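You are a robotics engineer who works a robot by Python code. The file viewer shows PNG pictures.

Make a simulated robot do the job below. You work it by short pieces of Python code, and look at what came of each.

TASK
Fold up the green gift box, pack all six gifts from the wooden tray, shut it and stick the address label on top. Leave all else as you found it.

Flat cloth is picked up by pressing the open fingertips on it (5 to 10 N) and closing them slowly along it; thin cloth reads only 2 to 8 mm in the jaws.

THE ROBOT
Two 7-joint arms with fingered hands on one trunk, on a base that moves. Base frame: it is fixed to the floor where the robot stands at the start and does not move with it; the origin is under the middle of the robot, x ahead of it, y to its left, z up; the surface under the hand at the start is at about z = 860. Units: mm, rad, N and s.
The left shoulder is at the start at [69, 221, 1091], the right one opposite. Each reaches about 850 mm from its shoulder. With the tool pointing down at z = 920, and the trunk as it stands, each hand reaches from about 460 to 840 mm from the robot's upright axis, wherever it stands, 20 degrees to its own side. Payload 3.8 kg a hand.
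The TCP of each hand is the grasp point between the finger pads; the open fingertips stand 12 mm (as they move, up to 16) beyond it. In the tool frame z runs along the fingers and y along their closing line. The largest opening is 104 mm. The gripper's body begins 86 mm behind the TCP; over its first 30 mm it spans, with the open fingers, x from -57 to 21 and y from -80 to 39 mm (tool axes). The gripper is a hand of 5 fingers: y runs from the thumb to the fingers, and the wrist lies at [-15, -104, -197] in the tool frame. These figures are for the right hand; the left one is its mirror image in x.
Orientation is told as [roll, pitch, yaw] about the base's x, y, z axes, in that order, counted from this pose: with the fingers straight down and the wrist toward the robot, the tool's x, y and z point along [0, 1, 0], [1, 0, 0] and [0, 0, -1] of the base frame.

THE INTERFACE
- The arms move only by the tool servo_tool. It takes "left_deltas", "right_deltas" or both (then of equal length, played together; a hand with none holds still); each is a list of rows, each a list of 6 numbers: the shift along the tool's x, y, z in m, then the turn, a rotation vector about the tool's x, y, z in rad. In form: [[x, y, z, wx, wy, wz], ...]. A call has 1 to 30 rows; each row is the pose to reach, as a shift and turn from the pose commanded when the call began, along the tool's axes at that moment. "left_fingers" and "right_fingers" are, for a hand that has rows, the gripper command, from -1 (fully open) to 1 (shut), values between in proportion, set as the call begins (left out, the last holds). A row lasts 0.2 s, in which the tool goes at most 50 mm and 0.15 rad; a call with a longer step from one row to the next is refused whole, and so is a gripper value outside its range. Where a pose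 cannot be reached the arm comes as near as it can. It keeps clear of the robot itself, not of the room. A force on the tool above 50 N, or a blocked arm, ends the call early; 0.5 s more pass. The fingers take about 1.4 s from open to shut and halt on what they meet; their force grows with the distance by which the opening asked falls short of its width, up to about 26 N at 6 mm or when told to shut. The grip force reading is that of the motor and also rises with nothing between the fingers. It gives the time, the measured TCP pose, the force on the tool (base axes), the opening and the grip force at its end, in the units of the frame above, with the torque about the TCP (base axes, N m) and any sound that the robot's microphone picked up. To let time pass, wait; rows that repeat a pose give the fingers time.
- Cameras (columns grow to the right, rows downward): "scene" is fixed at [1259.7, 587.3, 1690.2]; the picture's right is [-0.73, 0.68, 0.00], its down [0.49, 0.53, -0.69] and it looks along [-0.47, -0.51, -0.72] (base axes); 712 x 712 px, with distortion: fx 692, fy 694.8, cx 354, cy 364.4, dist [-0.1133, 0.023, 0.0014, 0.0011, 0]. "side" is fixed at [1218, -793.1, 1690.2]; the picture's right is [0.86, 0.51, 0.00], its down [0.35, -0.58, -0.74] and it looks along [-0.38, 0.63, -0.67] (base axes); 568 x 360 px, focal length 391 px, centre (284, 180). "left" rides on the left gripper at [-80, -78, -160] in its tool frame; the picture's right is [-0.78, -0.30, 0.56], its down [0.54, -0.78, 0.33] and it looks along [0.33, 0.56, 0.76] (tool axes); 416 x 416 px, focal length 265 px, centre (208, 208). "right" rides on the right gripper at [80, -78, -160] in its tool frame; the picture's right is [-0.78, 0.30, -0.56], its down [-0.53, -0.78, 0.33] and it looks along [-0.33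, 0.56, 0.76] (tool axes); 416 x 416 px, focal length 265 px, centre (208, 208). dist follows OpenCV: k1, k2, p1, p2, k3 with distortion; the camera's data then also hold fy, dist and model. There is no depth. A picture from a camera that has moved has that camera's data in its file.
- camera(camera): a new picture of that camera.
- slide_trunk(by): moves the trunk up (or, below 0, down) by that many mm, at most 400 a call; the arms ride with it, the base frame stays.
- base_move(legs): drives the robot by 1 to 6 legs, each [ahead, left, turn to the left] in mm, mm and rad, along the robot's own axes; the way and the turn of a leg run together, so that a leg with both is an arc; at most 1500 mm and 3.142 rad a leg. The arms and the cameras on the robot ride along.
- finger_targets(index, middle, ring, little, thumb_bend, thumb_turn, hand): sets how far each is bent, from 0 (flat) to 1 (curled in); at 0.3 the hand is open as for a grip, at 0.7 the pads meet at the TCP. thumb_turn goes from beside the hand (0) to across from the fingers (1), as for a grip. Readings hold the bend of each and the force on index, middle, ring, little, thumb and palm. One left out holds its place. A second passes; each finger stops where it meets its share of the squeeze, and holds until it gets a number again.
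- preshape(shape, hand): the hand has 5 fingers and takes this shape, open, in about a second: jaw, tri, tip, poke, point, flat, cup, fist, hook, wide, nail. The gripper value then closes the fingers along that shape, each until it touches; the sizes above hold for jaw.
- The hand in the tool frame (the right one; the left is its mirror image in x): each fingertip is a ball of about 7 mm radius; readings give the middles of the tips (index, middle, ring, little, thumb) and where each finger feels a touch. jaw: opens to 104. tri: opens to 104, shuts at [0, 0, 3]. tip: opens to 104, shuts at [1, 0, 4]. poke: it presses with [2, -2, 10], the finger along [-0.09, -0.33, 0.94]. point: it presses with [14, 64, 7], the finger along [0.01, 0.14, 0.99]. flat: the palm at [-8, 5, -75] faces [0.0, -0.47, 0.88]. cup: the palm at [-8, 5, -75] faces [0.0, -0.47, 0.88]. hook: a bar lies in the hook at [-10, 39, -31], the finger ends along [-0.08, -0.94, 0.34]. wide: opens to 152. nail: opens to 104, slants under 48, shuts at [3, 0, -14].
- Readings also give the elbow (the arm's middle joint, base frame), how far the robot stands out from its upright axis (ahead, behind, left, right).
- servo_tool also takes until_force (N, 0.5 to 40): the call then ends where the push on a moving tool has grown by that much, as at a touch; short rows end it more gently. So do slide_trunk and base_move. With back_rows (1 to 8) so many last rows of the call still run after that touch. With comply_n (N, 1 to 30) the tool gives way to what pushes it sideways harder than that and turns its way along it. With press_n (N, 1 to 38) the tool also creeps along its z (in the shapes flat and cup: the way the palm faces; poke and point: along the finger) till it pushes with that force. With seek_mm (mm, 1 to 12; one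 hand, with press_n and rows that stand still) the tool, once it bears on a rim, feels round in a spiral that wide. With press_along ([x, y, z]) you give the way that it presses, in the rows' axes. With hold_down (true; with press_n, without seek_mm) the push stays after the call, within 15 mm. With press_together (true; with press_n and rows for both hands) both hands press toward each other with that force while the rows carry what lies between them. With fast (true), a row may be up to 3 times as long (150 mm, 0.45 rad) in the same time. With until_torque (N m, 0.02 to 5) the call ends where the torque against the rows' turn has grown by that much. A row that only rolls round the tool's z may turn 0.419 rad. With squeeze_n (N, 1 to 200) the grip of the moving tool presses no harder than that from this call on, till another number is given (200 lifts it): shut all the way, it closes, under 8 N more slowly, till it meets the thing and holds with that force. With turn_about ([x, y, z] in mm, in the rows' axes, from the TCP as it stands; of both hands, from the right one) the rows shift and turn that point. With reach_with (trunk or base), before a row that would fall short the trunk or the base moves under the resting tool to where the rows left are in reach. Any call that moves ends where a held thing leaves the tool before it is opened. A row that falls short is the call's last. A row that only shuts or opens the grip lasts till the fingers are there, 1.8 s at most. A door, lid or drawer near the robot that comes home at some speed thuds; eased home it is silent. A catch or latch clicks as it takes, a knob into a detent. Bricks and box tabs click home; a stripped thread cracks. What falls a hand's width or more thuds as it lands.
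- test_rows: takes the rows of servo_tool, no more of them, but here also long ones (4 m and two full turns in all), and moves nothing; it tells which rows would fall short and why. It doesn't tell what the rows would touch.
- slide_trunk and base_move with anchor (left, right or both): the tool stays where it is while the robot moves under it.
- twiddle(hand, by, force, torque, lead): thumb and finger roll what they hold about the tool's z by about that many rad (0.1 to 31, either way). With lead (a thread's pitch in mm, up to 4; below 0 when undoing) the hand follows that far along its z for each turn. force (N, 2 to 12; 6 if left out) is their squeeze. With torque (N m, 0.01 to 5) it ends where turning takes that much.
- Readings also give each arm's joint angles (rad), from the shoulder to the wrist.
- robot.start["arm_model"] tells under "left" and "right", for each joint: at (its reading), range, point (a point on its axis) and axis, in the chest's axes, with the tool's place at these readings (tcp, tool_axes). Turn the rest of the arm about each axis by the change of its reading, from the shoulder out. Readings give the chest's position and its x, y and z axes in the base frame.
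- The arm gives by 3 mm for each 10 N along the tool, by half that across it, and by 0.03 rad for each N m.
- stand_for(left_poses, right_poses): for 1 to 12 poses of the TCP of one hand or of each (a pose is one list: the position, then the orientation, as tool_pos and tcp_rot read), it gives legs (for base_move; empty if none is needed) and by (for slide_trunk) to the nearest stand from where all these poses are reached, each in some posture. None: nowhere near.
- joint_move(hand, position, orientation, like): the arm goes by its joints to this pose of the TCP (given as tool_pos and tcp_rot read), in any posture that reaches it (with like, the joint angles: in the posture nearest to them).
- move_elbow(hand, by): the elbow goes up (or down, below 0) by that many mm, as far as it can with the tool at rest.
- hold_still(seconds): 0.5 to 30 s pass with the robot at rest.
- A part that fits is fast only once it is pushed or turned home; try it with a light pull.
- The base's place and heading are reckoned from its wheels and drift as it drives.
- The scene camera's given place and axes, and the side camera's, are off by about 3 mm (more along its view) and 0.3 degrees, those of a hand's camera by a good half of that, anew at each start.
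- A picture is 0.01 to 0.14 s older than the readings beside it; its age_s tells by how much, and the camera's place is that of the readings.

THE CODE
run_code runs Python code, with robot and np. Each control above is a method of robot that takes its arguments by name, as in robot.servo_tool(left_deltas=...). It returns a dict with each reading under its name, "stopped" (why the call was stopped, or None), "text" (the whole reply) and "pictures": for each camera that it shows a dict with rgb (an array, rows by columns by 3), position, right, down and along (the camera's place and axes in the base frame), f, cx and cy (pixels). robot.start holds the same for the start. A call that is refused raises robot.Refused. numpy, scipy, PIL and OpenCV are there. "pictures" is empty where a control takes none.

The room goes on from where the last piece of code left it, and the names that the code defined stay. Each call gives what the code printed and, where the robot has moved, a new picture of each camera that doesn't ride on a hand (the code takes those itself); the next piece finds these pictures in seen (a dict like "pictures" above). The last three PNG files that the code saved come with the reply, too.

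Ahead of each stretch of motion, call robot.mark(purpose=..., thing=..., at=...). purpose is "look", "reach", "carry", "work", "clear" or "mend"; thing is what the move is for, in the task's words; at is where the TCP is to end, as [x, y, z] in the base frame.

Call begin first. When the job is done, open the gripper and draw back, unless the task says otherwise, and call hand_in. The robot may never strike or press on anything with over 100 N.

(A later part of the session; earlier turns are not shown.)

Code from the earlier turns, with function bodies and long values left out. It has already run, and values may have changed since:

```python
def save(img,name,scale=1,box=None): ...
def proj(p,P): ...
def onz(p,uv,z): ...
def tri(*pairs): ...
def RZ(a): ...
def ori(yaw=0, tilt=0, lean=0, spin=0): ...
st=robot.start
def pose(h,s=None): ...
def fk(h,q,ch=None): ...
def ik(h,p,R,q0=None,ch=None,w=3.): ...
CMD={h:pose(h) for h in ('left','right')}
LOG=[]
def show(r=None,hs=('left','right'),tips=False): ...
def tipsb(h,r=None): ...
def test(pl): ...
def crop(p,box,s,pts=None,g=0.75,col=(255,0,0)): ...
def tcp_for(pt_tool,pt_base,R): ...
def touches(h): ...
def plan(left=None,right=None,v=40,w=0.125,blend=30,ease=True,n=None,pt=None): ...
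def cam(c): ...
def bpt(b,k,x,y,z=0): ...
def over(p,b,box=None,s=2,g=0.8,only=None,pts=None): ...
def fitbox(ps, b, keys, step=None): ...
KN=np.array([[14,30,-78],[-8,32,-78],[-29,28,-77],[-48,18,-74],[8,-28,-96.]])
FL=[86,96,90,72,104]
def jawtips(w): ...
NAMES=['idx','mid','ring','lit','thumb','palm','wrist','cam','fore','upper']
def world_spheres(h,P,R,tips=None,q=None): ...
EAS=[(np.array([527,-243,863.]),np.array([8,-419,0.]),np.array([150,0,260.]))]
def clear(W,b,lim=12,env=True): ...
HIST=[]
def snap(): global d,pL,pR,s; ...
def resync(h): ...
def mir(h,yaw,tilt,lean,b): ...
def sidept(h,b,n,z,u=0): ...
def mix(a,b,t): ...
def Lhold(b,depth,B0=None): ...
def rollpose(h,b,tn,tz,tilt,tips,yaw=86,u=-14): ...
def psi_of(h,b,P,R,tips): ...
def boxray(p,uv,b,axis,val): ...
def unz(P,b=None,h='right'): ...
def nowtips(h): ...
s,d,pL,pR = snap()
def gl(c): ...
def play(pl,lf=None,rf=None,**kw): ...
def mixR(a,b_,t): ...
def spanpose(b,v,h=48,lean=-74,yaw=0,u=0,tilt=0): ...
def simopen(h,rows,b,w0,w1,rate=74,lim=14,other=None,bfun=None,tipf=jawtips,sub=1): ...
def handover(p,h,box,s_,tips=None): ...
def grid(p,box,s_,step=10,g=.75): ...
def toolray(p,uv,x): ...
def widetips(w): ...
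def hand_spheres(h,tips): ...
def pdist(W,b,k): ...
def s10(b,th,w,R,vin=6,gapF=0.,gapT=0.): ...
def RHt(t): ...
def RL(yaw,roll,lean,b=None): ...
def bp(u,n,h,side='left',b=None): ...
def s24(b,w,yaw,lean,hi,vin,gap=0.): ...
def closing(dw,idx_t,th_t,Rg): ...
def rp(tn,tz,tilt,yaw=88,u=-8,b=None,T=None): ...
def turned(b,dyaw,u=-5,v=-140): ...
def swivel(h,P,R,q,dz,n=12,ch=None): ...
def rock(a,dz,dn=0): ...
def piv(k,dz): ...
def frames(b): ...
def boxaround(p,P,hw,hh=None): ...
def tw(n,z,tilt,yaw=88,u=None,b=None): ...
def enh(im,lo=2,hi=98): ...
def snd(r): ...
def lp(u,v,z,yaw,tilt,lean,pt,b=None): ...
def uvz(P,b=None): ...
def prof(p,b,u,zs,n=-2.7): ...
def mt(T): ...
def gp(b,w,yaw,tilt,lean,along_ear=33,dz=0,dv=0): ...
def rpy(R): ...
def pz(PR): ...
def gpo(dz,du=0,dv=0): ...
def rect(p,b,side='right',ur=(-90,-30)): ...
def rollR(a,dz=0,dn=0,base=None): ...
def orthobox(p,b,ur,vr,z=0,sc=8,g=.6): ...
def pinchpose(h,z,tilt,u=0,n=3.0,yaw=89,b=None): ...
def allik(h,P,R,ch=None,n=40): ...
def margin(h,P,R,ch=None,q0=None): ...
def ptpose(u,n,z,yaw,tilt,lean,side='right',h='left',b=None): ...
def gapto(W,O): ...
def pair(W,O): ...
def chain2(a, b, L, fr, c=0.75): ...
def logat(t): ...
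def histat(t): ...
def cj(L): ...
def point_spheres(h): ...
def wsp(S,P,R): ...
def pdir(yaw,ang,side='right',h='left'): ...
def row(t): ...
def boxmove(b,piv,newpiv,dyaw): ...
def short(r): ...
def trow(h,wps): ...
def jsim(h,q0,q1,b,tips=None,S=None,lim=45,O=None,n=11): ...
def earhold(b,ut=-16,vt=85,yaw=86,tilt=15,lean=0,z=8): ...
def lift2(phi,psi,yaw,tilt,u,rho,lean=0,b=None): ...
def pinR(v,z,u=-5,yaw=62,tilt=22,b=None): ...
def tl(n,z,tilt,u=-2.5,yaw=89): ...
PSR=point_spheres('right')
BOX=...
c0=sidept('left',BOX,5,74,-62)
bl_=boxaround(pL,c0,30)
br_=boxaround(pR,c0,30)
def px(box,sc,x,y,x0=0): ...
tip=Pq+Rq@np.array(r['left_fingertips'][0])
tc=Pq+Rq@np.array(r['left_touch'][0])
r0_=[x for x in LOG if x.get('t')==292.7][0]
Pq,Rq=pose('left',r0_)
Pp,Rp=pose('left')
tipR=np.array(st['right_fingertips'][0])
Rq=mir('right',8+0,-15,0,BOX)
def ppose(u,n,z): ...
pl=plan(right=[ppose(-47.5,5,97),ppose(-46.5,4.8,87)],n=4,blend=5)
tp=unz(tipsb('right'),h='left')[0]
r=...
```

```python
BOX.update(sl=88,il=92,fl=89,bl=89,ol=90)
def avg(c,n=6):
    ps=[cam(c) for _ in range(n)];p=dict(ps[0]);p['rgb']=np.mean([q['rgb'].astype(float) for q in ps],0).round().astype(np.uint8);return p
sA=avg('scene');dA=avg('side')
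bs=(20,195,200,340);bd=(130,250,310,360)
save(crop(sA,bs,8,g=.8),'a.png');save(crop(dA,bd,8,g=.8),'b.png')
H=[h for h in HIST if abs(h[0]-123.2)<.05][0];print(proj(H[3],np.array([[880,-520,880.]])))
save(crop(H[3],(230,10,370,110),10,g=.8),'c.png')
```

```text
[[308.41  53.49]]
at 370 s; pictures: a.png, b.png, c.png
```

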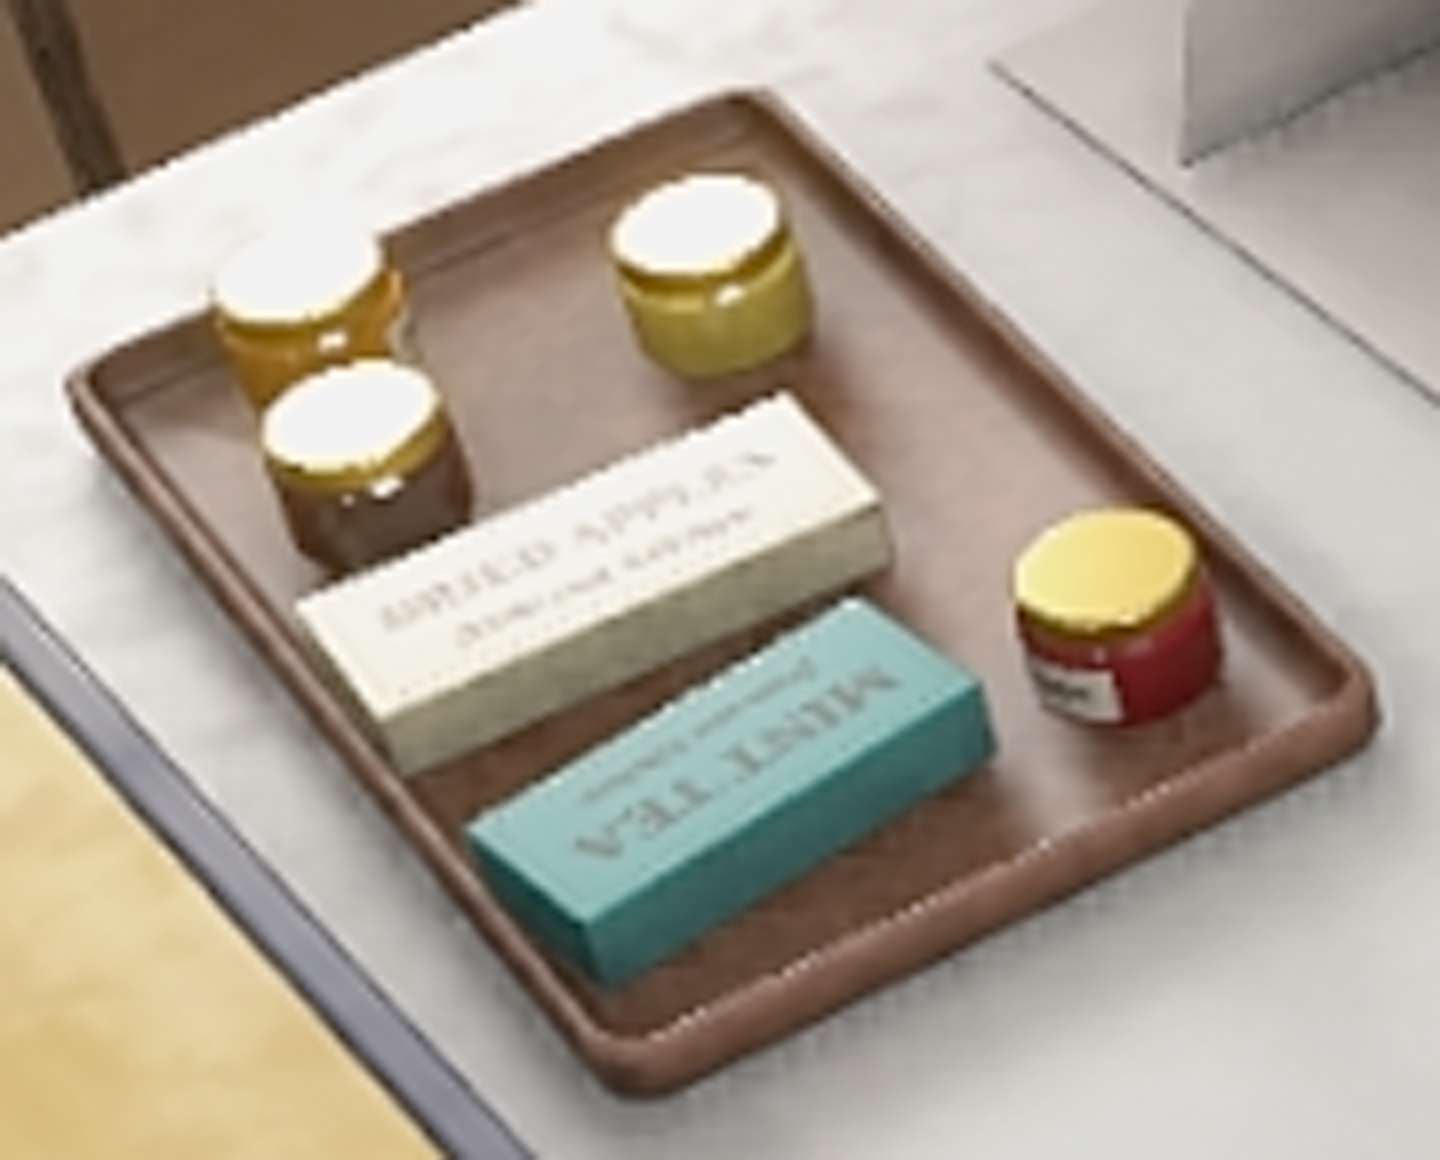

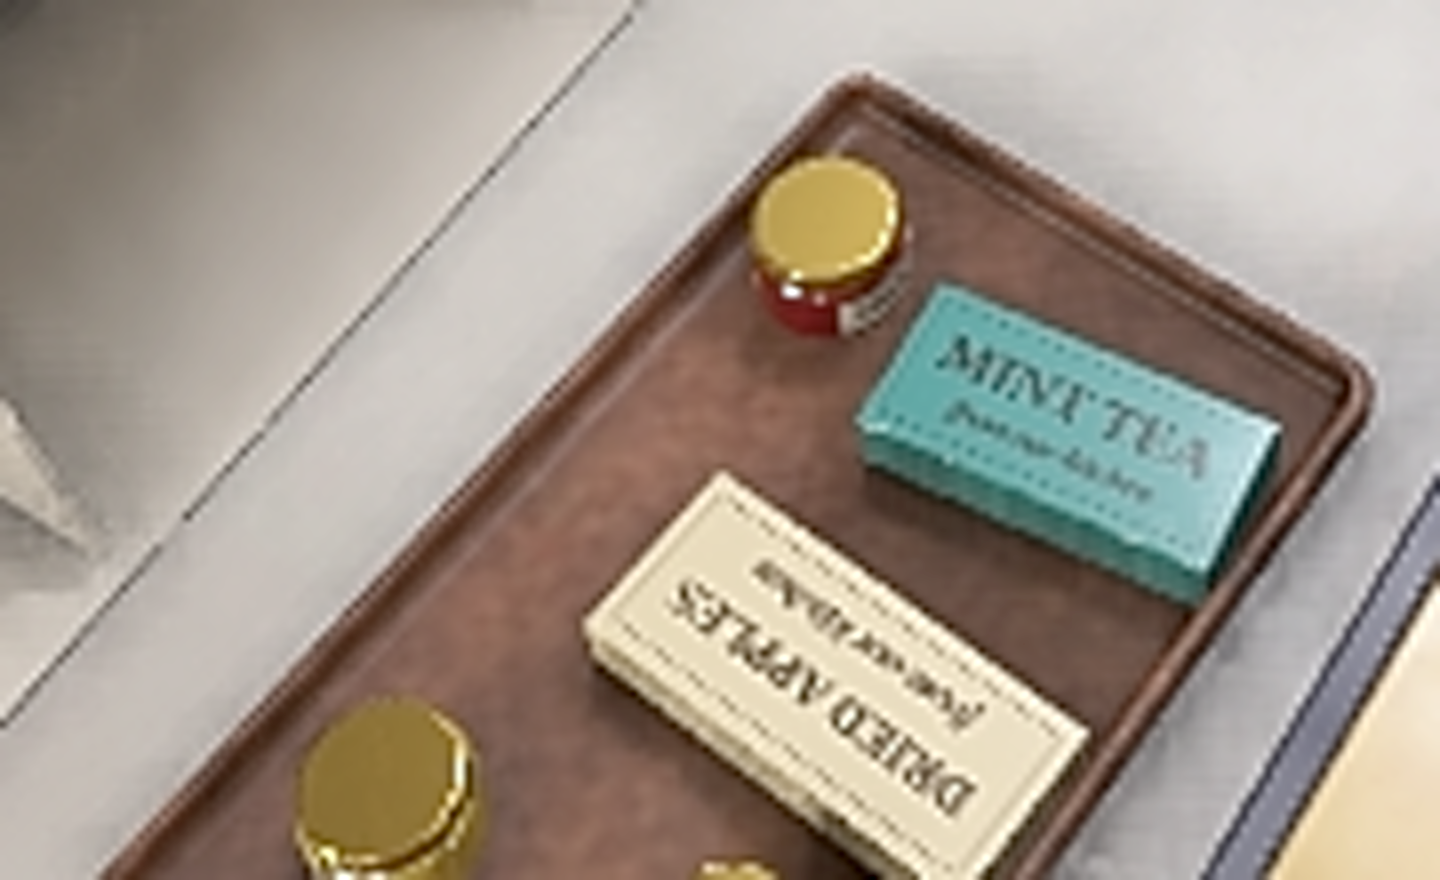

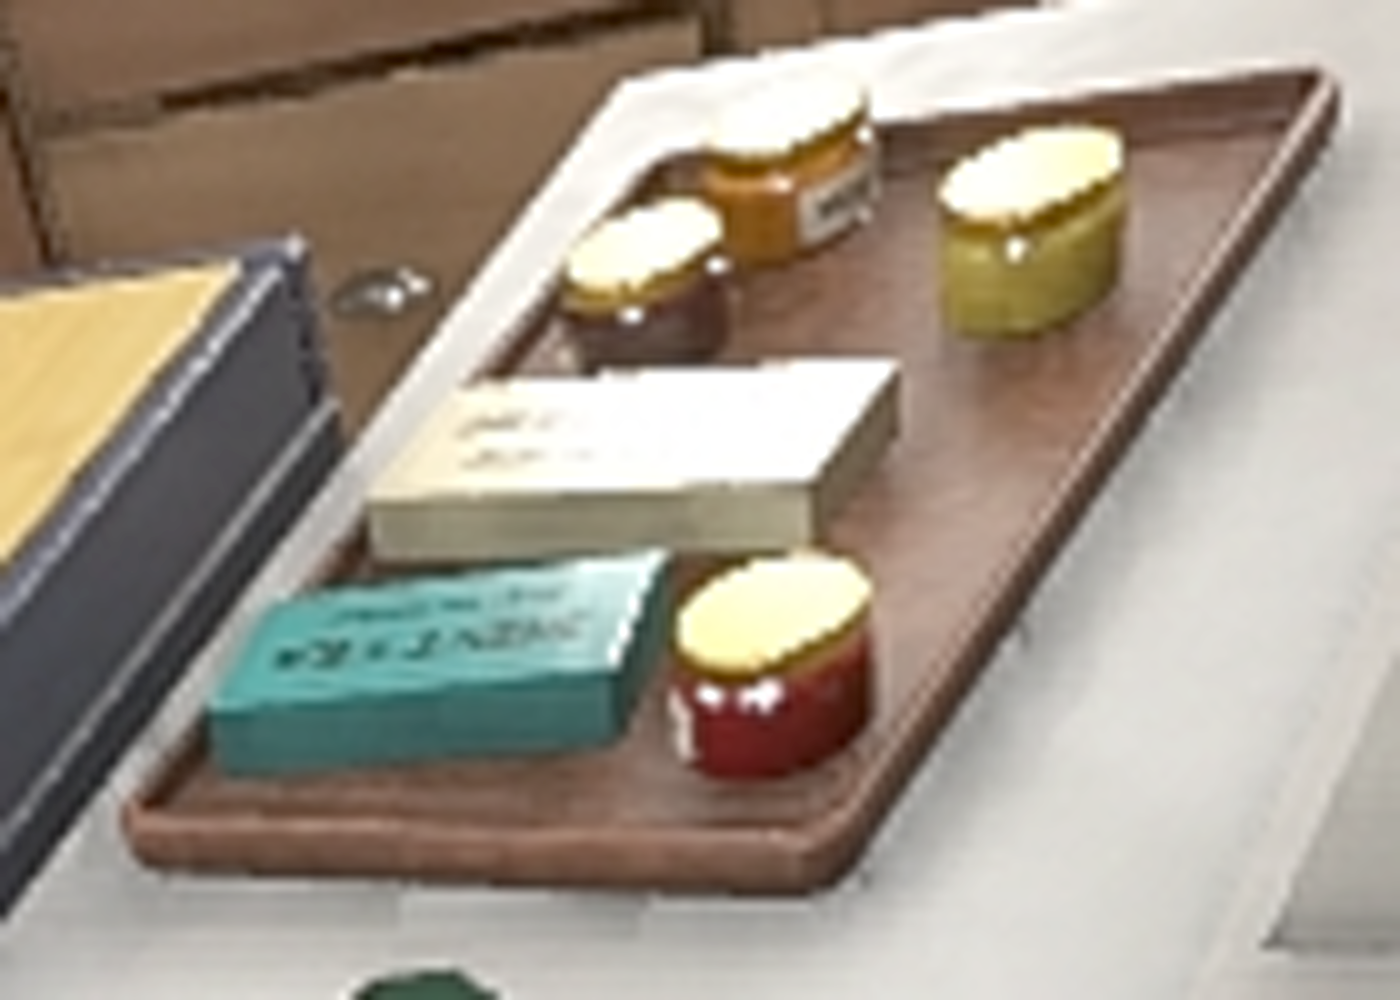

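```python
pH=H[3];bh=(230,10,370,110)
S_=lambda x,y:(sA,px(bs,8,x,y));D_=lambda x,y:(dA,px(bd,8,x,y));H_=lambda x,y:(pH,px(bh,10,x,y))
pts={'mint x- y+':(S_(980,682),D_(940,282),H_(620,668)),'mint x- y-':(S_(852,597),D_(856,428),H_(670,548)),'mint x+ y+':(S_(586,922),D_(1282,426),H_(212,705)),'mint x+ y-':(S_(466,826),D_(1206,580),H_(262,604)),
'mint bottom x+y+':(S_(606,990),H_(222,775)),'mint bottom x-y+':(S_(998,752),H_(618,738)),
'app x- y+':(S_(882,497),D_(720,470),H_(816,484)),'app x- y-':(S_(782,390),D_(582,622),H_(898,358)),'app x+ y+':(S_(382,722),D_(1092,732),H_(368,503)),'app x+ y-':(S_(295,604),H_(458,382)),
'app bot x- y+':(S_(894,565),H_(814,545)),
'red lid':(S_(1106,566),D_(826,213),H_(775,608)),'green lid':(S_(696,224),D_(381,778),H_(1031,172)),'brown lid':(S_(352,416),H_(643,241)),'amber lid':(S_(296,273),H_(786,108)),
'tray x-y+':(S_(1366,680),D_(860,76),H_(835,838)),'tray x+y+':(S_(628,1052),D_(1372,380),H_(130,812)),'tray x-y-':(S_(755,90),H_(1328,72)),'tray x+y-':(S_(72,380),H_(660,160))}
G={}
for k,v in pts.items():
    X,e=tri(*v);G[k]=X;print(k,X.round(1),e, '' if len(v)<3 else tri(*v[:2])[0].round(1))
for nm in('mint','app'):
    a,b_,c_,d_=[G[f'{nm} {k}'] for k in('x- y+','x- y-','x+ y+','x+ y-')]
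    L=((c_-a)+(d_-b_))/2;Wd=((a-b_)+(c_-d_))/2;print(nm,'centre',((a+b_+c_+d_)/4).round(1),'L',np.linalg.norm(L[:2]).round(1),'W',np.linalg.norm(Wd[:2]).round(1),'yaw',np.degrees(np.arctan2(L[1],L[0])).round(1))
# jar size
for nm,w_lid,w_body in(('red lid',186,208),('green lid',174,196),('brown lid',180,202),('amber lid',172,196)):
    dist=(G[nm]-sA['position'])@np.array(sA['along']);print(nm,dist.round(),w_lid/8*dist/692,w_body/8*dist/692)
print('side',[( (G['red lid']-dA['position'])@np.array(dA['along']))*w/8/391 for w in(150,160)],[( (G['green lid']-dA['position'])@np.array(dA['along']))*w/8/391 for w in(176,190)])
```

```text
mint x- y+ [ 878.9 -400.   889.2] [2.0, 1.2, 2.9] [ 879.6 -398.7  888.1]
mint x- y- [ 885.5 -450.4  889. ] [2.6, 1.0, 3.2] [ 885.5 -449.2  886.7]
mint x+ y+ [ 987.7 -388.8  889.9] [2.5, 2.1, 3.5] [ 988.3 -387.   888. ]
mint x+ y- [ 994.  -437.5  889.5] [2.6, 1.4, 2.2] [ 993.2 -437.1  886.9]
mint bottom x+y+ [ 988.  -388.3  870.5] [2.4, 2.4] 
mint bottom x-y+ [ 880.2 -399.1  870.5] [2.9, 2.9] 
app x- y+ [ 859.8 -480.1  887.1] [1.7, 1.1, 2.6] [ 860.4 -479.1  886.1]
app x- y- [ 857.1 -534.7  888.5] [1.9, 0.1, 1.9] [ 856.9 -534.2  886.8]
app x+ y+ [ 989.1 -489.2  886.6] [2.0, 1.7, 2.9] [ 989.5 -488.   884.8]
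app x+ y- [ 984.4 -543.4  889.1] [3.2, 3.2] 
app bot x- y+ [ 861.4 -481.5  868.9] [3.5, 3.5] 
red lid [ 840.9 -403.3  900.2] [2.0, 1.4, 3.1] [ 841.6 -402.   898.8]
green lid [ 844.5 -597.5  900.1] [2.0, 0.7, 2.5] [ 844.5 -596.9  898.2]
brown lid [ 945.1 -586.3  900.5] [3.2, 3.2] 
amber lid [ 928.8 -652.1  901. ] [3.2, 3.2] 
tray x-y+ [ 809.1 -347.4  879.6] [0.5, 2.6, 3.0] [ 810.6 -346.2  879.8]
tray x+y+ [ 998.9 -356.9  879.6] [3.4, 2.8, 3.8] [ 999.  -355.   876.8]
tray x-y- [ 792.5 -671.3  881.1] [2.4, 2.4] 
tray x+y- [ 982.6 -686.7  877.7] [3.2, 3.2] 
mint centre [ 936.5 -419.2  889.4] L 109.3 W 50.0 yaw 6.3
app centre [ 922.6 -511.8  887.8] L 128.6 W 54.5 yaw -4.0
red lid 1266.0 42.52040194654286 47.54969680043502
green lid 1362.0 42.818012108025826 48.23178375386818
brown lid 1309.0 42.56754298982727 47.77024268858394
amber lid 1350.0 41.93725319327665 47.78896294117572
side [np.float64(44.304415400192354), np.float64(47.25804309353851)] [np.float64(44.99577257016113), np.float64(48.57498175187849)]
at 370 s; pictures: none, as the robot has not moved
```

```python
print(EAS, st['trunk travel left (down, up)'], st['stands out'], st['chest position'])
print(fk('right',np.zeros(7)+[0,0,0,.04,0,0,0])[2].round())
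H0=HIST[0]
h1=[h for h in HIST if abs(h[0]-298.7)<.05][0]
save(crop(h1[1],(500,100,712,460),3,g=.55),'a.png');save(crop(h1[2],(70,0,270,240),5,g=.55),'b.png')
print(robot.start['text'][:1500])
```

```text
[(array([ 527., -243.,  863.]), array([   8., -419.,    0.]), array([150.,   0., 260.]))] [-263.0, 194.0] [616.0, 374.0, 431.0, 333.0] [64.7, 151.1, 1190.6]
[[ 104.   -1. 1187.]
 [ 104.  -70. 1187.]
 [  95.  -70. 1100.]
 [ 105.  -70.  893.]
 [  70.  -70.  790.]
 [  58.  -70.  567.]
 [  55.  -70.  513.]]
t: 0.0
left_tool_pos: [431.1, 412.4, 1084.7]
left_tcp_rot: [-0.001, 0.001, 0.001]
left_ft_force: [0.7, -1.2, -0.3]
left_ft_torque: [0.0, 0.02, 0.0]
left_grip_width: 103.6
left_grip_force: 0.0
left_shape: jaw
left_bend: [0.3, 0.3, 0.3, 0.3, 0.3, 0.97]
left_finger forces: [0.1, 0.1, 0.0, 0.0, 0.1, 0.0]
left_fingertips: [[-5.6, 57.7, 3.6], [11.2, 58.9, 4.0], [28.5, 60.4, -0.3], [42.4, 57.3, -19.3], [-0.3, -59.2, 1.4]]
left_joint angles: [0.522, 1.335, 0.452, 2.019, 1.415, -1.766, 0.342]
left_elbow: [112.0, 507.6, 1047.6]
right_tool_pos: [523.6, -63.9, 1060.7]
right_tcp_rot: [0.0, 0.0, 0.002]
right_ft_force: [-0.2, -0.1, -0.6]
right_ft_torque: [0.03, -0.02, 0.02]
right_grip_width: 103.8
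right_grip_force: 0.1
right_shape: jaw
right_bend: [0.3, 0.3, 0.3, 0.3, 0.3, 0.97]
right_finger forces: [0.0, 0.0, 0.0, 0.1, 0.0, 0.0]
right_fingertips: [[5.6, 57.5, 3.0], [-11.0, 58.7, 4.3], [-28.2, 58.8, 0.0], [-42.5, 56.6, -18.5], [-0.3, -59.2, 1.5]]
right_joint angles: [1.796, 0.579, -1.094, 1.887, -2.042, 1.805, -2.019]
right_elbow: [326.3, -358.8, 1109.8]
trunk travel left (down, up): [-175.0, 281.0]
robot x, y, heading: [5.4, 0.5, -0.003]
stands out: [600.0, 316.0, 577.0, 431.0]
chest position: [29.9, 0.1, 1098.8]
chest axes: [[0.9785, 0.0, -0.2062], [0.0, 1.0, -0.0001], [0.2062, 0.0001, 0.9785]]
at 370 s; pictures: a.png, b.png
```

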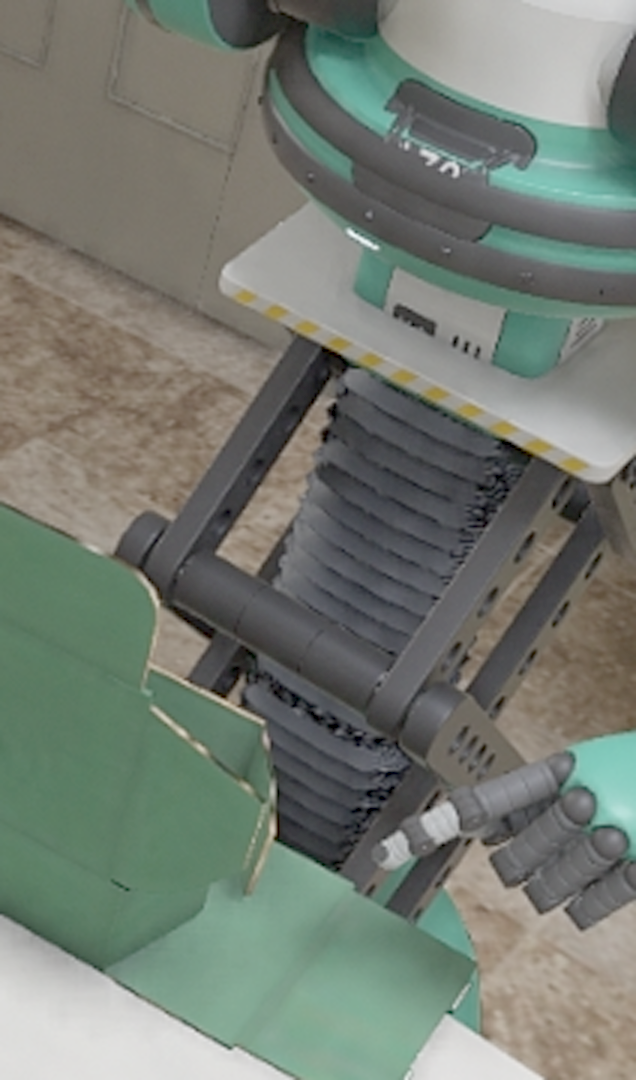

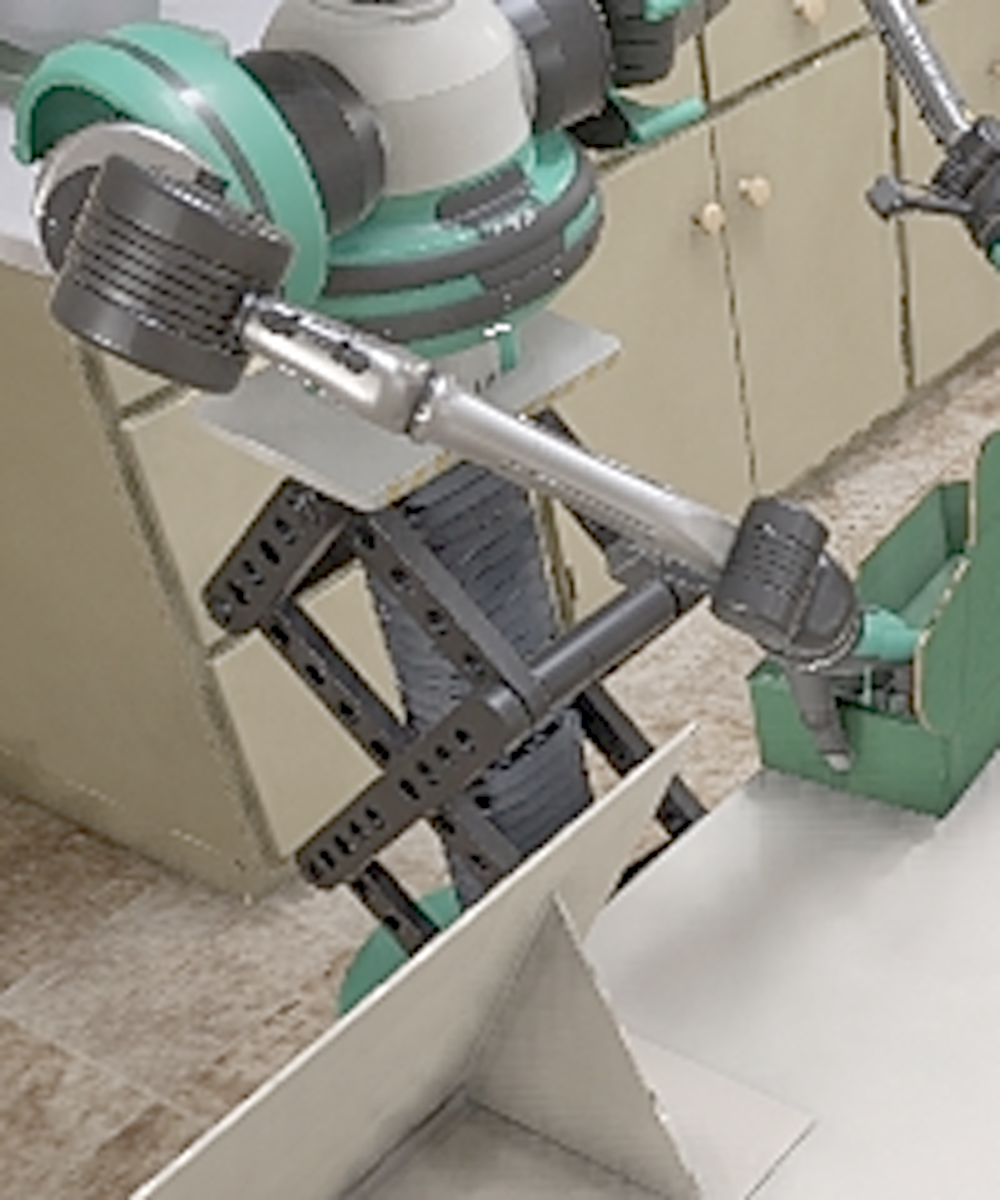

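```python
b1=(500,100,712,460);b2=(70,0,270,240)
print('knee',tri((h1[1],px(b1,3,138,545)),(h1[2],px(b2,5,497,708))),'plate',tri((h1[1],px(b1,3,222,283)),(h1[2],px(b2,5,372,505))),tri((h1[1],px(b1,3,603,478)),(h1[2],px(b2,5,618,345))))
print(sorted({(r['chest position'][2],round(r['chest position'][0]-r['robot x, y, heading'][0]),r['chest axes'][0][2],r['trunk travel left (down, up)'][1]) for r in LOG if 'chest position' in r})[::12])
def PO(p,*o): return list(map(float,p))+list(map(float,rpy(ori(*o))))
for yaw in(0,45,90):
    ps=[PO((929,-652,890),yaw),PO((945,-586,890),yaw),PO((841,-403,890),yaw),PO((936,-418,882),96),PO((922,-511,882),86)]
    for extra in([],[PO((700,-30,890),45)],[PO((700,100,890),45)]):
        r=robot.stand_for(right_poses=ps+extra);print(yaw,len(extra) and extra[0][:2],r['text'][:200].replace('\n',' '))
```

```text
knee (array([197.6,  33.3, 766.5]), [2.4, 2.4]) plate (array([136.9,  14.7, 942.5]), [0.8, 0.8]) (array([134.4, 292.7, 944.7]), [2.8, 2.8])
[(1097.8, 28, -0.2074, 283.0), (1189.7, -4, -0.0994, 194.0), (1191.1, -5, -0.0984, 194.0), (1191.3, -5, -0.099, 194.0), (1191.9, -6, -0.098, 194.0), (1192.3, -6, -0.0982, 192.0), (1192.6, -7, -0.0962, 192.0), (1192.8, -6, -0.0963, 192.0), (1193.0, -4, -0.0975, 193.0), (1193.6, -6, -0.0963, 191.0), (1193.8, -7, -0.0956, 194.0), (1199.0, -13, -0.0857, 187.0)]
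0 0 legs: [[300.0, -300.0, 0.0], [0.0, 0.0, 0.262]] by: -100.0
0 [700.0, -30.0] legs: [[300.0, -300.0, 0.0], [0.0, 0.0, 0.262]] by: -100.0
0 [700.0, 100.0] legs: [[300.0, -300.0, 0.0], [0.0, 0.0, 0.262]] by: -100.0
45 0 legs: [[300.0, -375.0, 0.0], [0.0, 0.0, 0.262]] by: -100.0
45 [700.0, -30.0] legs: [[300.0, -375.0, 0.0], [0.0, 0.0, 0.262]] by: -100.0
45 [700.0, 100.0] legs: [[300.0, -375.0, 0.0], [0.0, 0.0, 0.262]] by: -100.0
90 0 legs: [[300.0, -525.0, 0.0], [0.0, 0.0, 0.262]] by: -100.0
90 [700.0, -30.0] legs: [[300.0, -525.0, 0.0], [0.0, 0.0, 0.262]] by: -100.0
90 [700.0, 100.0] legs: [[300.0, -375.0, 0.0], [0.0, 0.0, 0.262]] by: -100.0
at 370 s; pictures: scene, side
```

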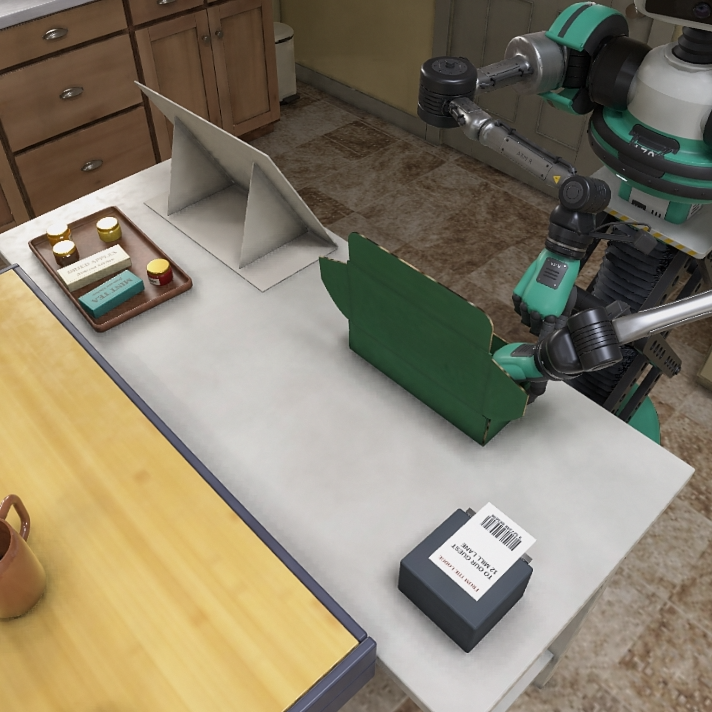

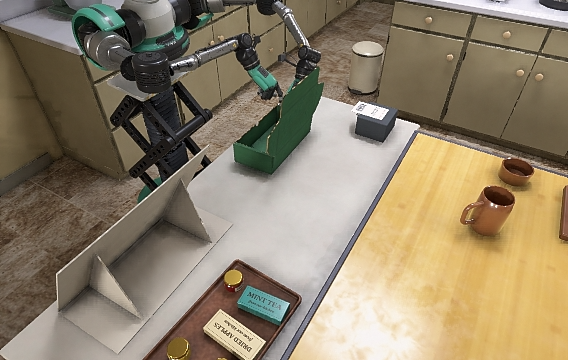

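```python
from scipy.optimize import minimize
GS={'app':(128.6,54.5,20),'mint':(109.3,50,21)}
def HS(w,jar=False):
    T=jawtips(w);S=hand_spheres('right',T);return S[::2]
HJ=HS(48+8);HC={k:HS(v[1]+8) for k,v in GS.items()}
tb=np.tan(np.radians(5))
def wall_d(X):
    # inside clearance to the walls (rim 73), lid rises from the back wall
    u,v,z=X.T;up=np.maximum(z-73,0)
    df=np.hypot(np.maximum(u+68.5,0),up);df=np.where((u+68.5<0)&(up==0),u+68.5,df)
    dl=np.hypot(np.maximum(131-v,0),up);dl=np.where((131-v<0)&(up==0),131-v,dl)
    dr=np.hypot(np.maximum(131+v,0),up);dr=np.where((131+v<0)&(up==0),131+v,dr)
    db=68.5+z*tb-u
    return np.minimum.reduce([df,dl,dr,db,z+3])
def obj_d(X,o):
    if o[0]=='jar':
        r=np.hypot(X[:,0]-o[1],X[:,1]-o[2])-24;dz=X[:,2]-31
        return np.where((r>0)&(dz>0),np.hypot(r,dz),np.maximum(r,dz))
    L,W,Hh=GS[o[0]];a=np.radians(o[3]);dx=X[:,0]-o[1];dy=X[:,1]-o[2]
    p=np.abs(dx*np.cos(a)+dy*np.sin(a))-W/2;q_=np.abs(-dx*np.sin(a)+dy*np.cos(a))-L/2;dz=X[:,2]-Hh
    Q=np.stack([p,q_,dz],1);return np.linalg.norm(np.maximum(Q,0),axis=1)+np.minimum(Q.max(1),0)
def outline(o):
    if o[0]=='jar':t=np.linspace(0,2*np.pi,24,endpoint=False);return np.c_[o[1]+24*np.cos(t),o[2]+24*np.sin(t),np.full(24,5.)]
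    L,W,Hh=GS[o[0]];t=np.linspace(-1,1,15);P=np.vstack([np.c_[np.full(15,sg*W/2),t*L/2] for sg in(-1,1)]+[np.c_[t[::2]*W/2,np.full(8,sg*L/2)] for sg in(-1,1)])
    a=np.radians(o[3]);return np.c_[o[1]+P[:,0]*np.cos(a)-P[:,1]*np.sin(a),o[2]+P[:,0]*np.sin(a)+P[:,1]*np.cos(a),np.full(len(P),5.)]
def handat(o):
    # o=(kind,u,v,yaw,lean,tilt,off)
    R=ori(o[3],o[5],o[4]);S=HJ if o[0]=='jar' else HC[o[0]]
    g=np.array([o[1],o[2],20. if o[0]=='jar' else 13.5])
    if o[0]!='jar':g=g+RZ(o[3])@[0,o[6],0]
    P=g-R@np.array([-2.5,0,3.5]);return S[:,:3]@R.T+P,S[:,3]
def clears(O,verbose=False):
    out=[]
    for i,o in enumerate(O):
        X,r=handat(o);E=outline(o)
        c_=[(wall_d(X)-r).min(),E[:,0].min()+68.5-3,68.5-E[:,0].max(),131-3-np.abs(E[:,1]).max()]
        for p in O[:i]:c_+=[(obj_d(X,p)-r).min(),obj_d(E,p).min()]
        if verbose:print(o[0],np.round(o[1:],1),np.round(c_,1))
        out+=c_
    return np.array(out)
def solve(O0,yr=(-60,135)):
    kinds=[o[0] for o in O0];x0=np.array([o[1:] for o in O0],float).ravel()
    un=lambda x:[(k,*v) for k,v in zip(kinds,x.reshape(-1,6))]
    bnds=[]
    for k in kinds:bnds+=[(-60,60),(-120,120),yr,(-15,15),(-5,5),(-20,20)]
    r=minimize(lambda y:-y[-1],np.r_[x0,-5],method='SLSQP',bounds=bnds+[(-50,50)],constraints=dict(type='ineq',fun=lambda y:clears(un(y[:-1]))-y[-1]),options=dict(maxiter=60,eps=.2))
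    return r.x[-1],un(r.x[:-1])
A=[('jar',-38,33,90,0,0,0),('jar',-38,-33,90,0,0,0),('jar',-31,93,45,0,0,0),('jar',-31,-93,130,0,0,0),('app',22,60,0,0,4,0),('mint',20,-66,0,0,4,0)]
import time;t0=time.time();v,O=solve(A);print(v,time.time()-t0);_=clears(O,True)
```

```text
-8.72812037057266 14.724522590637207
jar [-38.  33.  90.   0.   0.   0.] [ 8.   3.5 82.5 71. ]
jar [-38.  -33.   90.   -0.    0.1   0. ] [ 8.   3.5 82.5 71.  -8.6 18. ]
jar [-29.4  90.3  44.8   2.3   0.    0. ] [-8.6 12.1 73.9 13.7  7.5 10.2 68.2 75.7]
jar [-30.8 -87.9 131.2  -0.7   2.1   0. ] [ -9.   10.7  75.3  16.1  35.6  73.2  -8.9   7.7  89.8 130.2]
app [18.9 60.  -0.4 -0.   5.  -0. ] [ -8.6  56.7  21.9   3.5   2.4   5.5  66.4  17.1  -7.6  -2.6 101.1  62.6]
mint [ 19.5 -66.   -0.1  -0.    4.4  -0. ] [ -8.6  59.9  24.    7.3  59.   31.   -4.5   8.6 114.9  80.4  -4.1   1.3  46.7   6.9]
at 370 s; pictures: none, as the robot has not moved
```

```python
def why(O):
    for i,o in enumerate(O):
        X,r=handat(o);S=HJ if o[0]=='jar' else HC[o[0]]
        for nm,dd in [('wall',wall_d(X)-r)]+[(str(j),obj_d(X,p)-r) for j,p in enumerate(O[:i])]:
            k=dd.argmin()
            if dd[k]<3:print(i,nm,NAMES[int(S[k,4])],dd[k].round(1),X[k].round(),S[k,:4].round())
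why(O)
S=hand_spheres('right',jawtips(56))
for n_ in range(5):
    E=S[S[:,4]==n_];k=(np.abs(E[:,1])+E[:,3]-(E[:,2]<-60)*99).argmax();print(NAMES[n_],E[k].round(),E[-1].round())
print(KN,FL)
```

```text
1 0 mid -8.6 [-30.  16.  30.] [-11.  49.  -7.   8.]
2 wall thumb -8.6 [-67.  64.  67.] [  7. -45. -44.  10.]
3 wall thumb -9.0 [  -8. -130.   65.] [  7. -45. -44.  10.]
3 1 mid -8.9 [-53. -49.  28.] [-11.  44.  -3.   8.]
4 wall mid -8.6 [73. 52. 58.] [-10.  58. -36.   9.]
4 0 thumb 2.4 [-29.  67.  32.] [  4. -46. -20.   9.]
4 2 thumb -7.6 [-29.  67.  32.] [  4. -46. -20.   9.]
5 wall mid -8.6 [ 73. -73.  56.] [-10.  57. -35.   9.]
5 1 thumb -4.5 [-27. -59.  33.] [  4. -45. -19.   9.]
5 3 thumb -4.1 [-23. -61.  24.] [  3. -42. -10.   8.]
idx [ 10.  44. -36.   9.   0.] [ 6. 35.  4.  6.  0.]
mid [-10.  56. -35.   9.   1.] [-11.  35.   4.   6.   1.]
ring [-28.  53. -38.   9.   2.] [-27.  36.   0.   6.   2.]
lit [-43.  43. -24.   8.   3.] [-42.  38. -12.   6.   3.]
thumb [  8. -45. -53.  11.   4.] [  0. -36.   3.   7.   4.]
[[ 14.  30. -78.]
 [ -8.  32. -78.]
 [-29.  28. -77.]
 [-48.  18. -74.]
 [  8. -28. -96.]] [86, 96, 90, 72, 104]
at 370 s; pictures: none, as the robot has not moved
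```

```python
def tri_spheres(w):
    S=hand_spheres('right',jawtips(w));Pn=point_spheres('right')
    return np.vstack([S[~np.isin(S[:,4],[2,3])],Pn[np.isin(Pn[:,4],[2,3])]])
HJ=tri_spheres(44+8)[::2];HJ=HJ[HJ[:,2]>-140]
ZG=27.
def handat(o):
    R=ori(o[3],o[5],o[4]);S=HJ
    P=np.array([o[1],o[2],ZG])-R@np.array([-2.5,0,3.5]);return S[:,:3]@R.T+P,S[:,3]
def jar_d(X,o):
    r=np.hypot(X[:,0]-o[1],X[:,1]-o[2]);f=lambda r,dz:np.where((r>0)&(dz>0),np.hypot(r,dz),np.maximum(r,dz))
    return np.minimum(f(r-24,X[:,2]-24),f(r-22,X[:,2]-32))
def clearsJ(O,vmax=-6,verbose=False):
    out=[]
    for i,o in enumerate(O):
        X,r=handat(o);c_=[(wall_d(X)-r).min(),o[1]-24+68.5-3,68.5-o[1]-24,131-3+o[2]-24,vmax+3-(o[2]+24)]
        for p in O[:i]:c_+=[(jar_d(X,p)-r).min(),np.hypot(o[1]-p[1],o[2]-p[2])-48]
        if verbose:print(np.round(o[1:],1),np.round(c_,1))
        out+=c_
    return np.array(out)
def solveJ(x0,vmax=-6,lean=20,tilt=6):
    un=lambda x:[('jar',*v) for v in x.reshape(-1,5)]
    bnds=[(-45,45),(-104,60),(-50,135),(-lean,lean),(-tilt,tilt)]*4;sc=np.tile([1,1,2,1,1],4)
    r=minimize(lambda y:-y[-1],np.r_[x0/sc,-10],method='SLSQP',bounds=[(a/k,b_/k) for (a,b_),k in zip(bnds,sc)]+[(-50,50)],constraints=dict(type='ineq',fun=lambda y:clearsJ(un(y[:-1]*sc),vmax)-y[-1]),options=dict(maxiter=120,eps=.1,ftol=1e-3))
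    O=un(r.x[:-1]*sc);return clearsJ(O,vmax).min(),O
rg_=np.random.default_rng(1);res=[];t0=time.time()
while time.time()-t0<100:
    pat=[[(-38,-60),(32,-60),(0,-97),(-3,-25)],[(-32,-90),(25,-90),(-35,-35),(22,-35)]][rg_.integers(2)]
    pat=[pat[i] for i in rg_.permutation(4)]
    x0=np.array([[p[0],p[1],rg_.choice([-40,0,45,90,130]),0,0] for p in pat],float).ravel()
    res.append(solveJ(x0))
res.sort(key=lambda x:-x[0]);print(len(res),[round(r[0],1) for r in res[:8]])
for v,O in res[:2]:clearsJ(O,verbose=True);print()
```

```text
21 [np.float64(5.0), np.float64(4.5), np.float64(4.5), np.float64(4.3), np.float64(4.3), np.float64(4.3), np.float64(3.9), np.float64(3.8)]
[-29.4 -84.8  53.5  11.4  -6. ] [ 5.  12.1 73.9 19.2 57.8]
[ 22.2 -97.2  41.  -18.3   4.7] [ 5.  63.7 22.3  6.8 70.2  6.7  5.1]
[-23.4 -32.1 -28.8  -6.5  -5.9] [ 5.8 18.1 67.9 71.9  5.1 11.6  5.1  6.2 31.5]
[ 29.9 -32.6 -50.   11.8   6. ] [ 5.6 71.4 14.6 71.4  5.6 21.9 31.   8.2 17.  12.5  5.3]

[ -9.3 -31.5  90.    0.    0. ] [22.5 32.2 53.8 72.5  4.5]
[ 10.2 -99.5  31.6 -19.3  -3.5] [ 8.2 51.7 34.3  4.5 72.5 27.8 22.7]
[-37.  -76.3 113.4  20.    2.8] [ 4.5  4.5 81.5 27.7 49.3  4.6  4.6  6.4  4.5]
[ 40.  -49.8 102.6 -16.7  -6. ] [ 4.5 81.5  4.5 54.2 22.8  4.5  4.5  4.5  9.9 45.3 33.3]
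at 370 s; pictures: none, as the robot has not moved
```

```python
print(resync('right'),resync('left'))
PR_,RR_=pose('right');PL_,RL_=pose('left')
park=(bpt(BOX,'base',-45,-45,165),ori(5,5,0))
pl=plan(right=[(PR_+[0,0,30],RR_),(PR_+[0,-50,55],RR_),park],blend=25);n=len(pl['right'])
pl['left']=[CMD['left']]*2+[(PL_+[0,0,1.5],RL_)]*(n-2)
OL=world_spheres('left',PL_,RL_,None,np.array(st['left_joint angles']));q=np.array(st['right_joint angles'])
for P,R in pl['right']:
    q=ik('right',P,R,q)[0];W=wsp(PSR,P,R);print(P.round(),clear(W,BOX,30),pair(W,OL))
print(fk('right',q)[2].round());test(pl)
```

```text
[  1.7  -1.7 -17.1] [ 1.5 -0.3 -1.4]
[523. 225. 950.] idx-sl:-4 idx-ol:-2 idx-il:1 idx-fl:3 idx-front:22 thumb-sl:26 thumb-front:29 thumb-il:29 thumb-ol:29 [(15, 'idx', 'palm'), (22, 'idx', 'thumb')]
[522. 219. 979.] idx-sl:25 idx-il:27 idx-ol:28 [(10, 'idx', 'palm'), (22, 'idx', 'idx'), (22, 'idx', 'thumb')]
[522. 190. 998.]  [(10, 'idx', 'palm'), (13, 'idx', 'idx')]
[ 533.  158. 1009.]  []
[ 552.  128. 1016.]  []
[ 571.   98. 1022.]  []
[ 584.   77. 1026.]  []
[ 589.   68. 1028.]  []
[[ 104.   -1. 1187.]
 [ 104.  -70. 1187.]
 [ 165. -132. 1192.]
 [ 330. -256. 1205.]
 [ 394. -167. 1210.]
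 [ 470.   42. 1215.]
 [ 507.   45. 1175.]]
8 rows: every row is in reach
left fingertips at the last pose, as now bent (base frame): [[620.0, 243.0, 900.0], [634.0, 243.0, 899.0], [651.0, 243.0, 905.0], [666.0, 243.0, 916.0], [625.0, 262.0, 902.0]]
right fingertips at the last pose, as now bent (base frame): [[653.0, 89.0, 1030.0], [587.0, 61.0, 1088.0], [585.0, 45.0, 1093.0], [586.0, 33.0, 1098.0], [623.0, 91.0, 1057.0]]
at 370 s; pictures: scene, side
```

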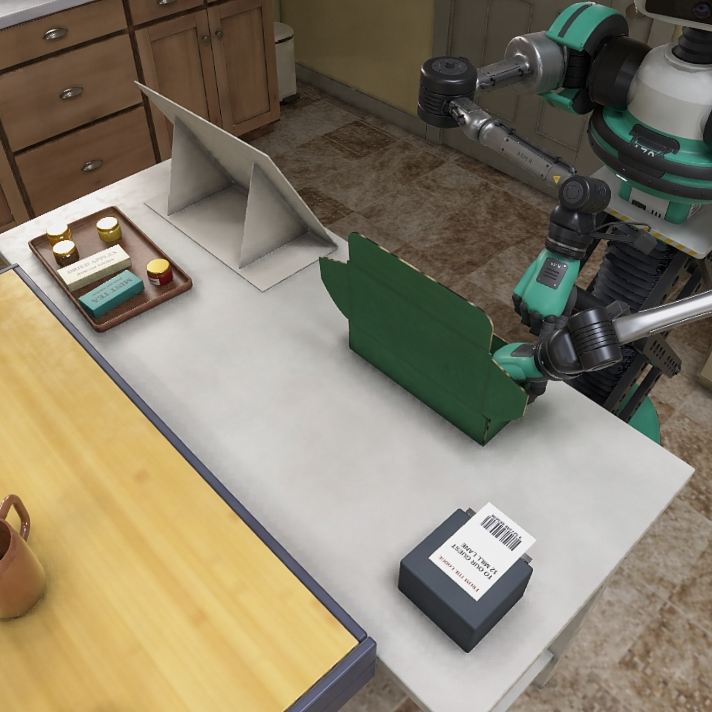

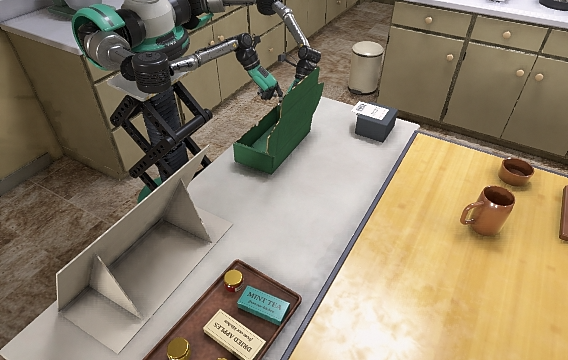

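```python
pl=plan(right=[(PR_+[-3,0,30],RR_),(PR_+[-14,-50,55],RR_),park],blend=25);n=len(pl['right'])
pl['left']=[CMD['left']]*2+[(PL_+[0,0,1.5],RL_)]*(n-2)
robot.mark(purpose='clear',thing='green gift box',at=park[0].round().tolist())
r=play(pl);show(r);print(r['stands out'],r['chest position'],r['robot x, y, heading']);snap()
BOX=fitbox([s,d,pL,pR],BOX,['x','y','yaw','f','b','lid'])
save(np.hstack([over(pL,BOX,s=2),over(pR,BOX,s=2)]),'b.png')
# easel clearance of the right arm along the planned drive
W=world_spheres('right',*pose('right'),None,np.array(st['right_joint angles']))
for t in np.linspace(0,1,6):
    V=W.copy();V[:,:3]+=np.array([215,-215,0])*t;print(t,clear(V,None,90))
print('table right edge',onz(s,(5,231),860),onz(s,(168,161),860))
```

```text
t 371.8 stopped None | sound []
  left pos [624.8, 252.1, 903.5] rot [-0.002, 0.069, -1.558] F [-0.1, 0.0, 0.0] w 7.2 ff [12.3, 6.5, 0.9, 0.0, 19.6, 0.0] q [ 1.78  0.57 -2.    1.26 -0.8   0.96  1.97] elb [ 370.  509. 1205.]
  right pos [596.3, 71.0, 1030.9] rot [-0.026, -0.013, 0.097] F [0.3, -0.5, -0.1] w 96.3 ff [0.0, 0.0, 0.1, 0.1, 0.0, 0.1] q [ 1.76  0.74 -1.55  1.93  1.05 -1.35  1.14] elb [ 344. -243. 1209.]
[617.0, 374.0, 434.0, 457.0] [70.0, 151.6, 1191.8] [73.3, 150.9, -0.005]
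{'x': 634.8, 'y': 114.2, 'yaw': 3.5, 'f': 92.1, 'b': 86.5, 'lid': -2.6} 8483
0.0 
0.2 
0.4 
0.6000000000000001 
0.8 fore-easel:88
1.0 fore-easel:67 wrist-easel:80 palm-easel:90
table right edge [ 999.68 -784.22  860.  ] [ 595.06 -780.1   860.  ]
at 372 s; pictures: scene, side, b.png
```

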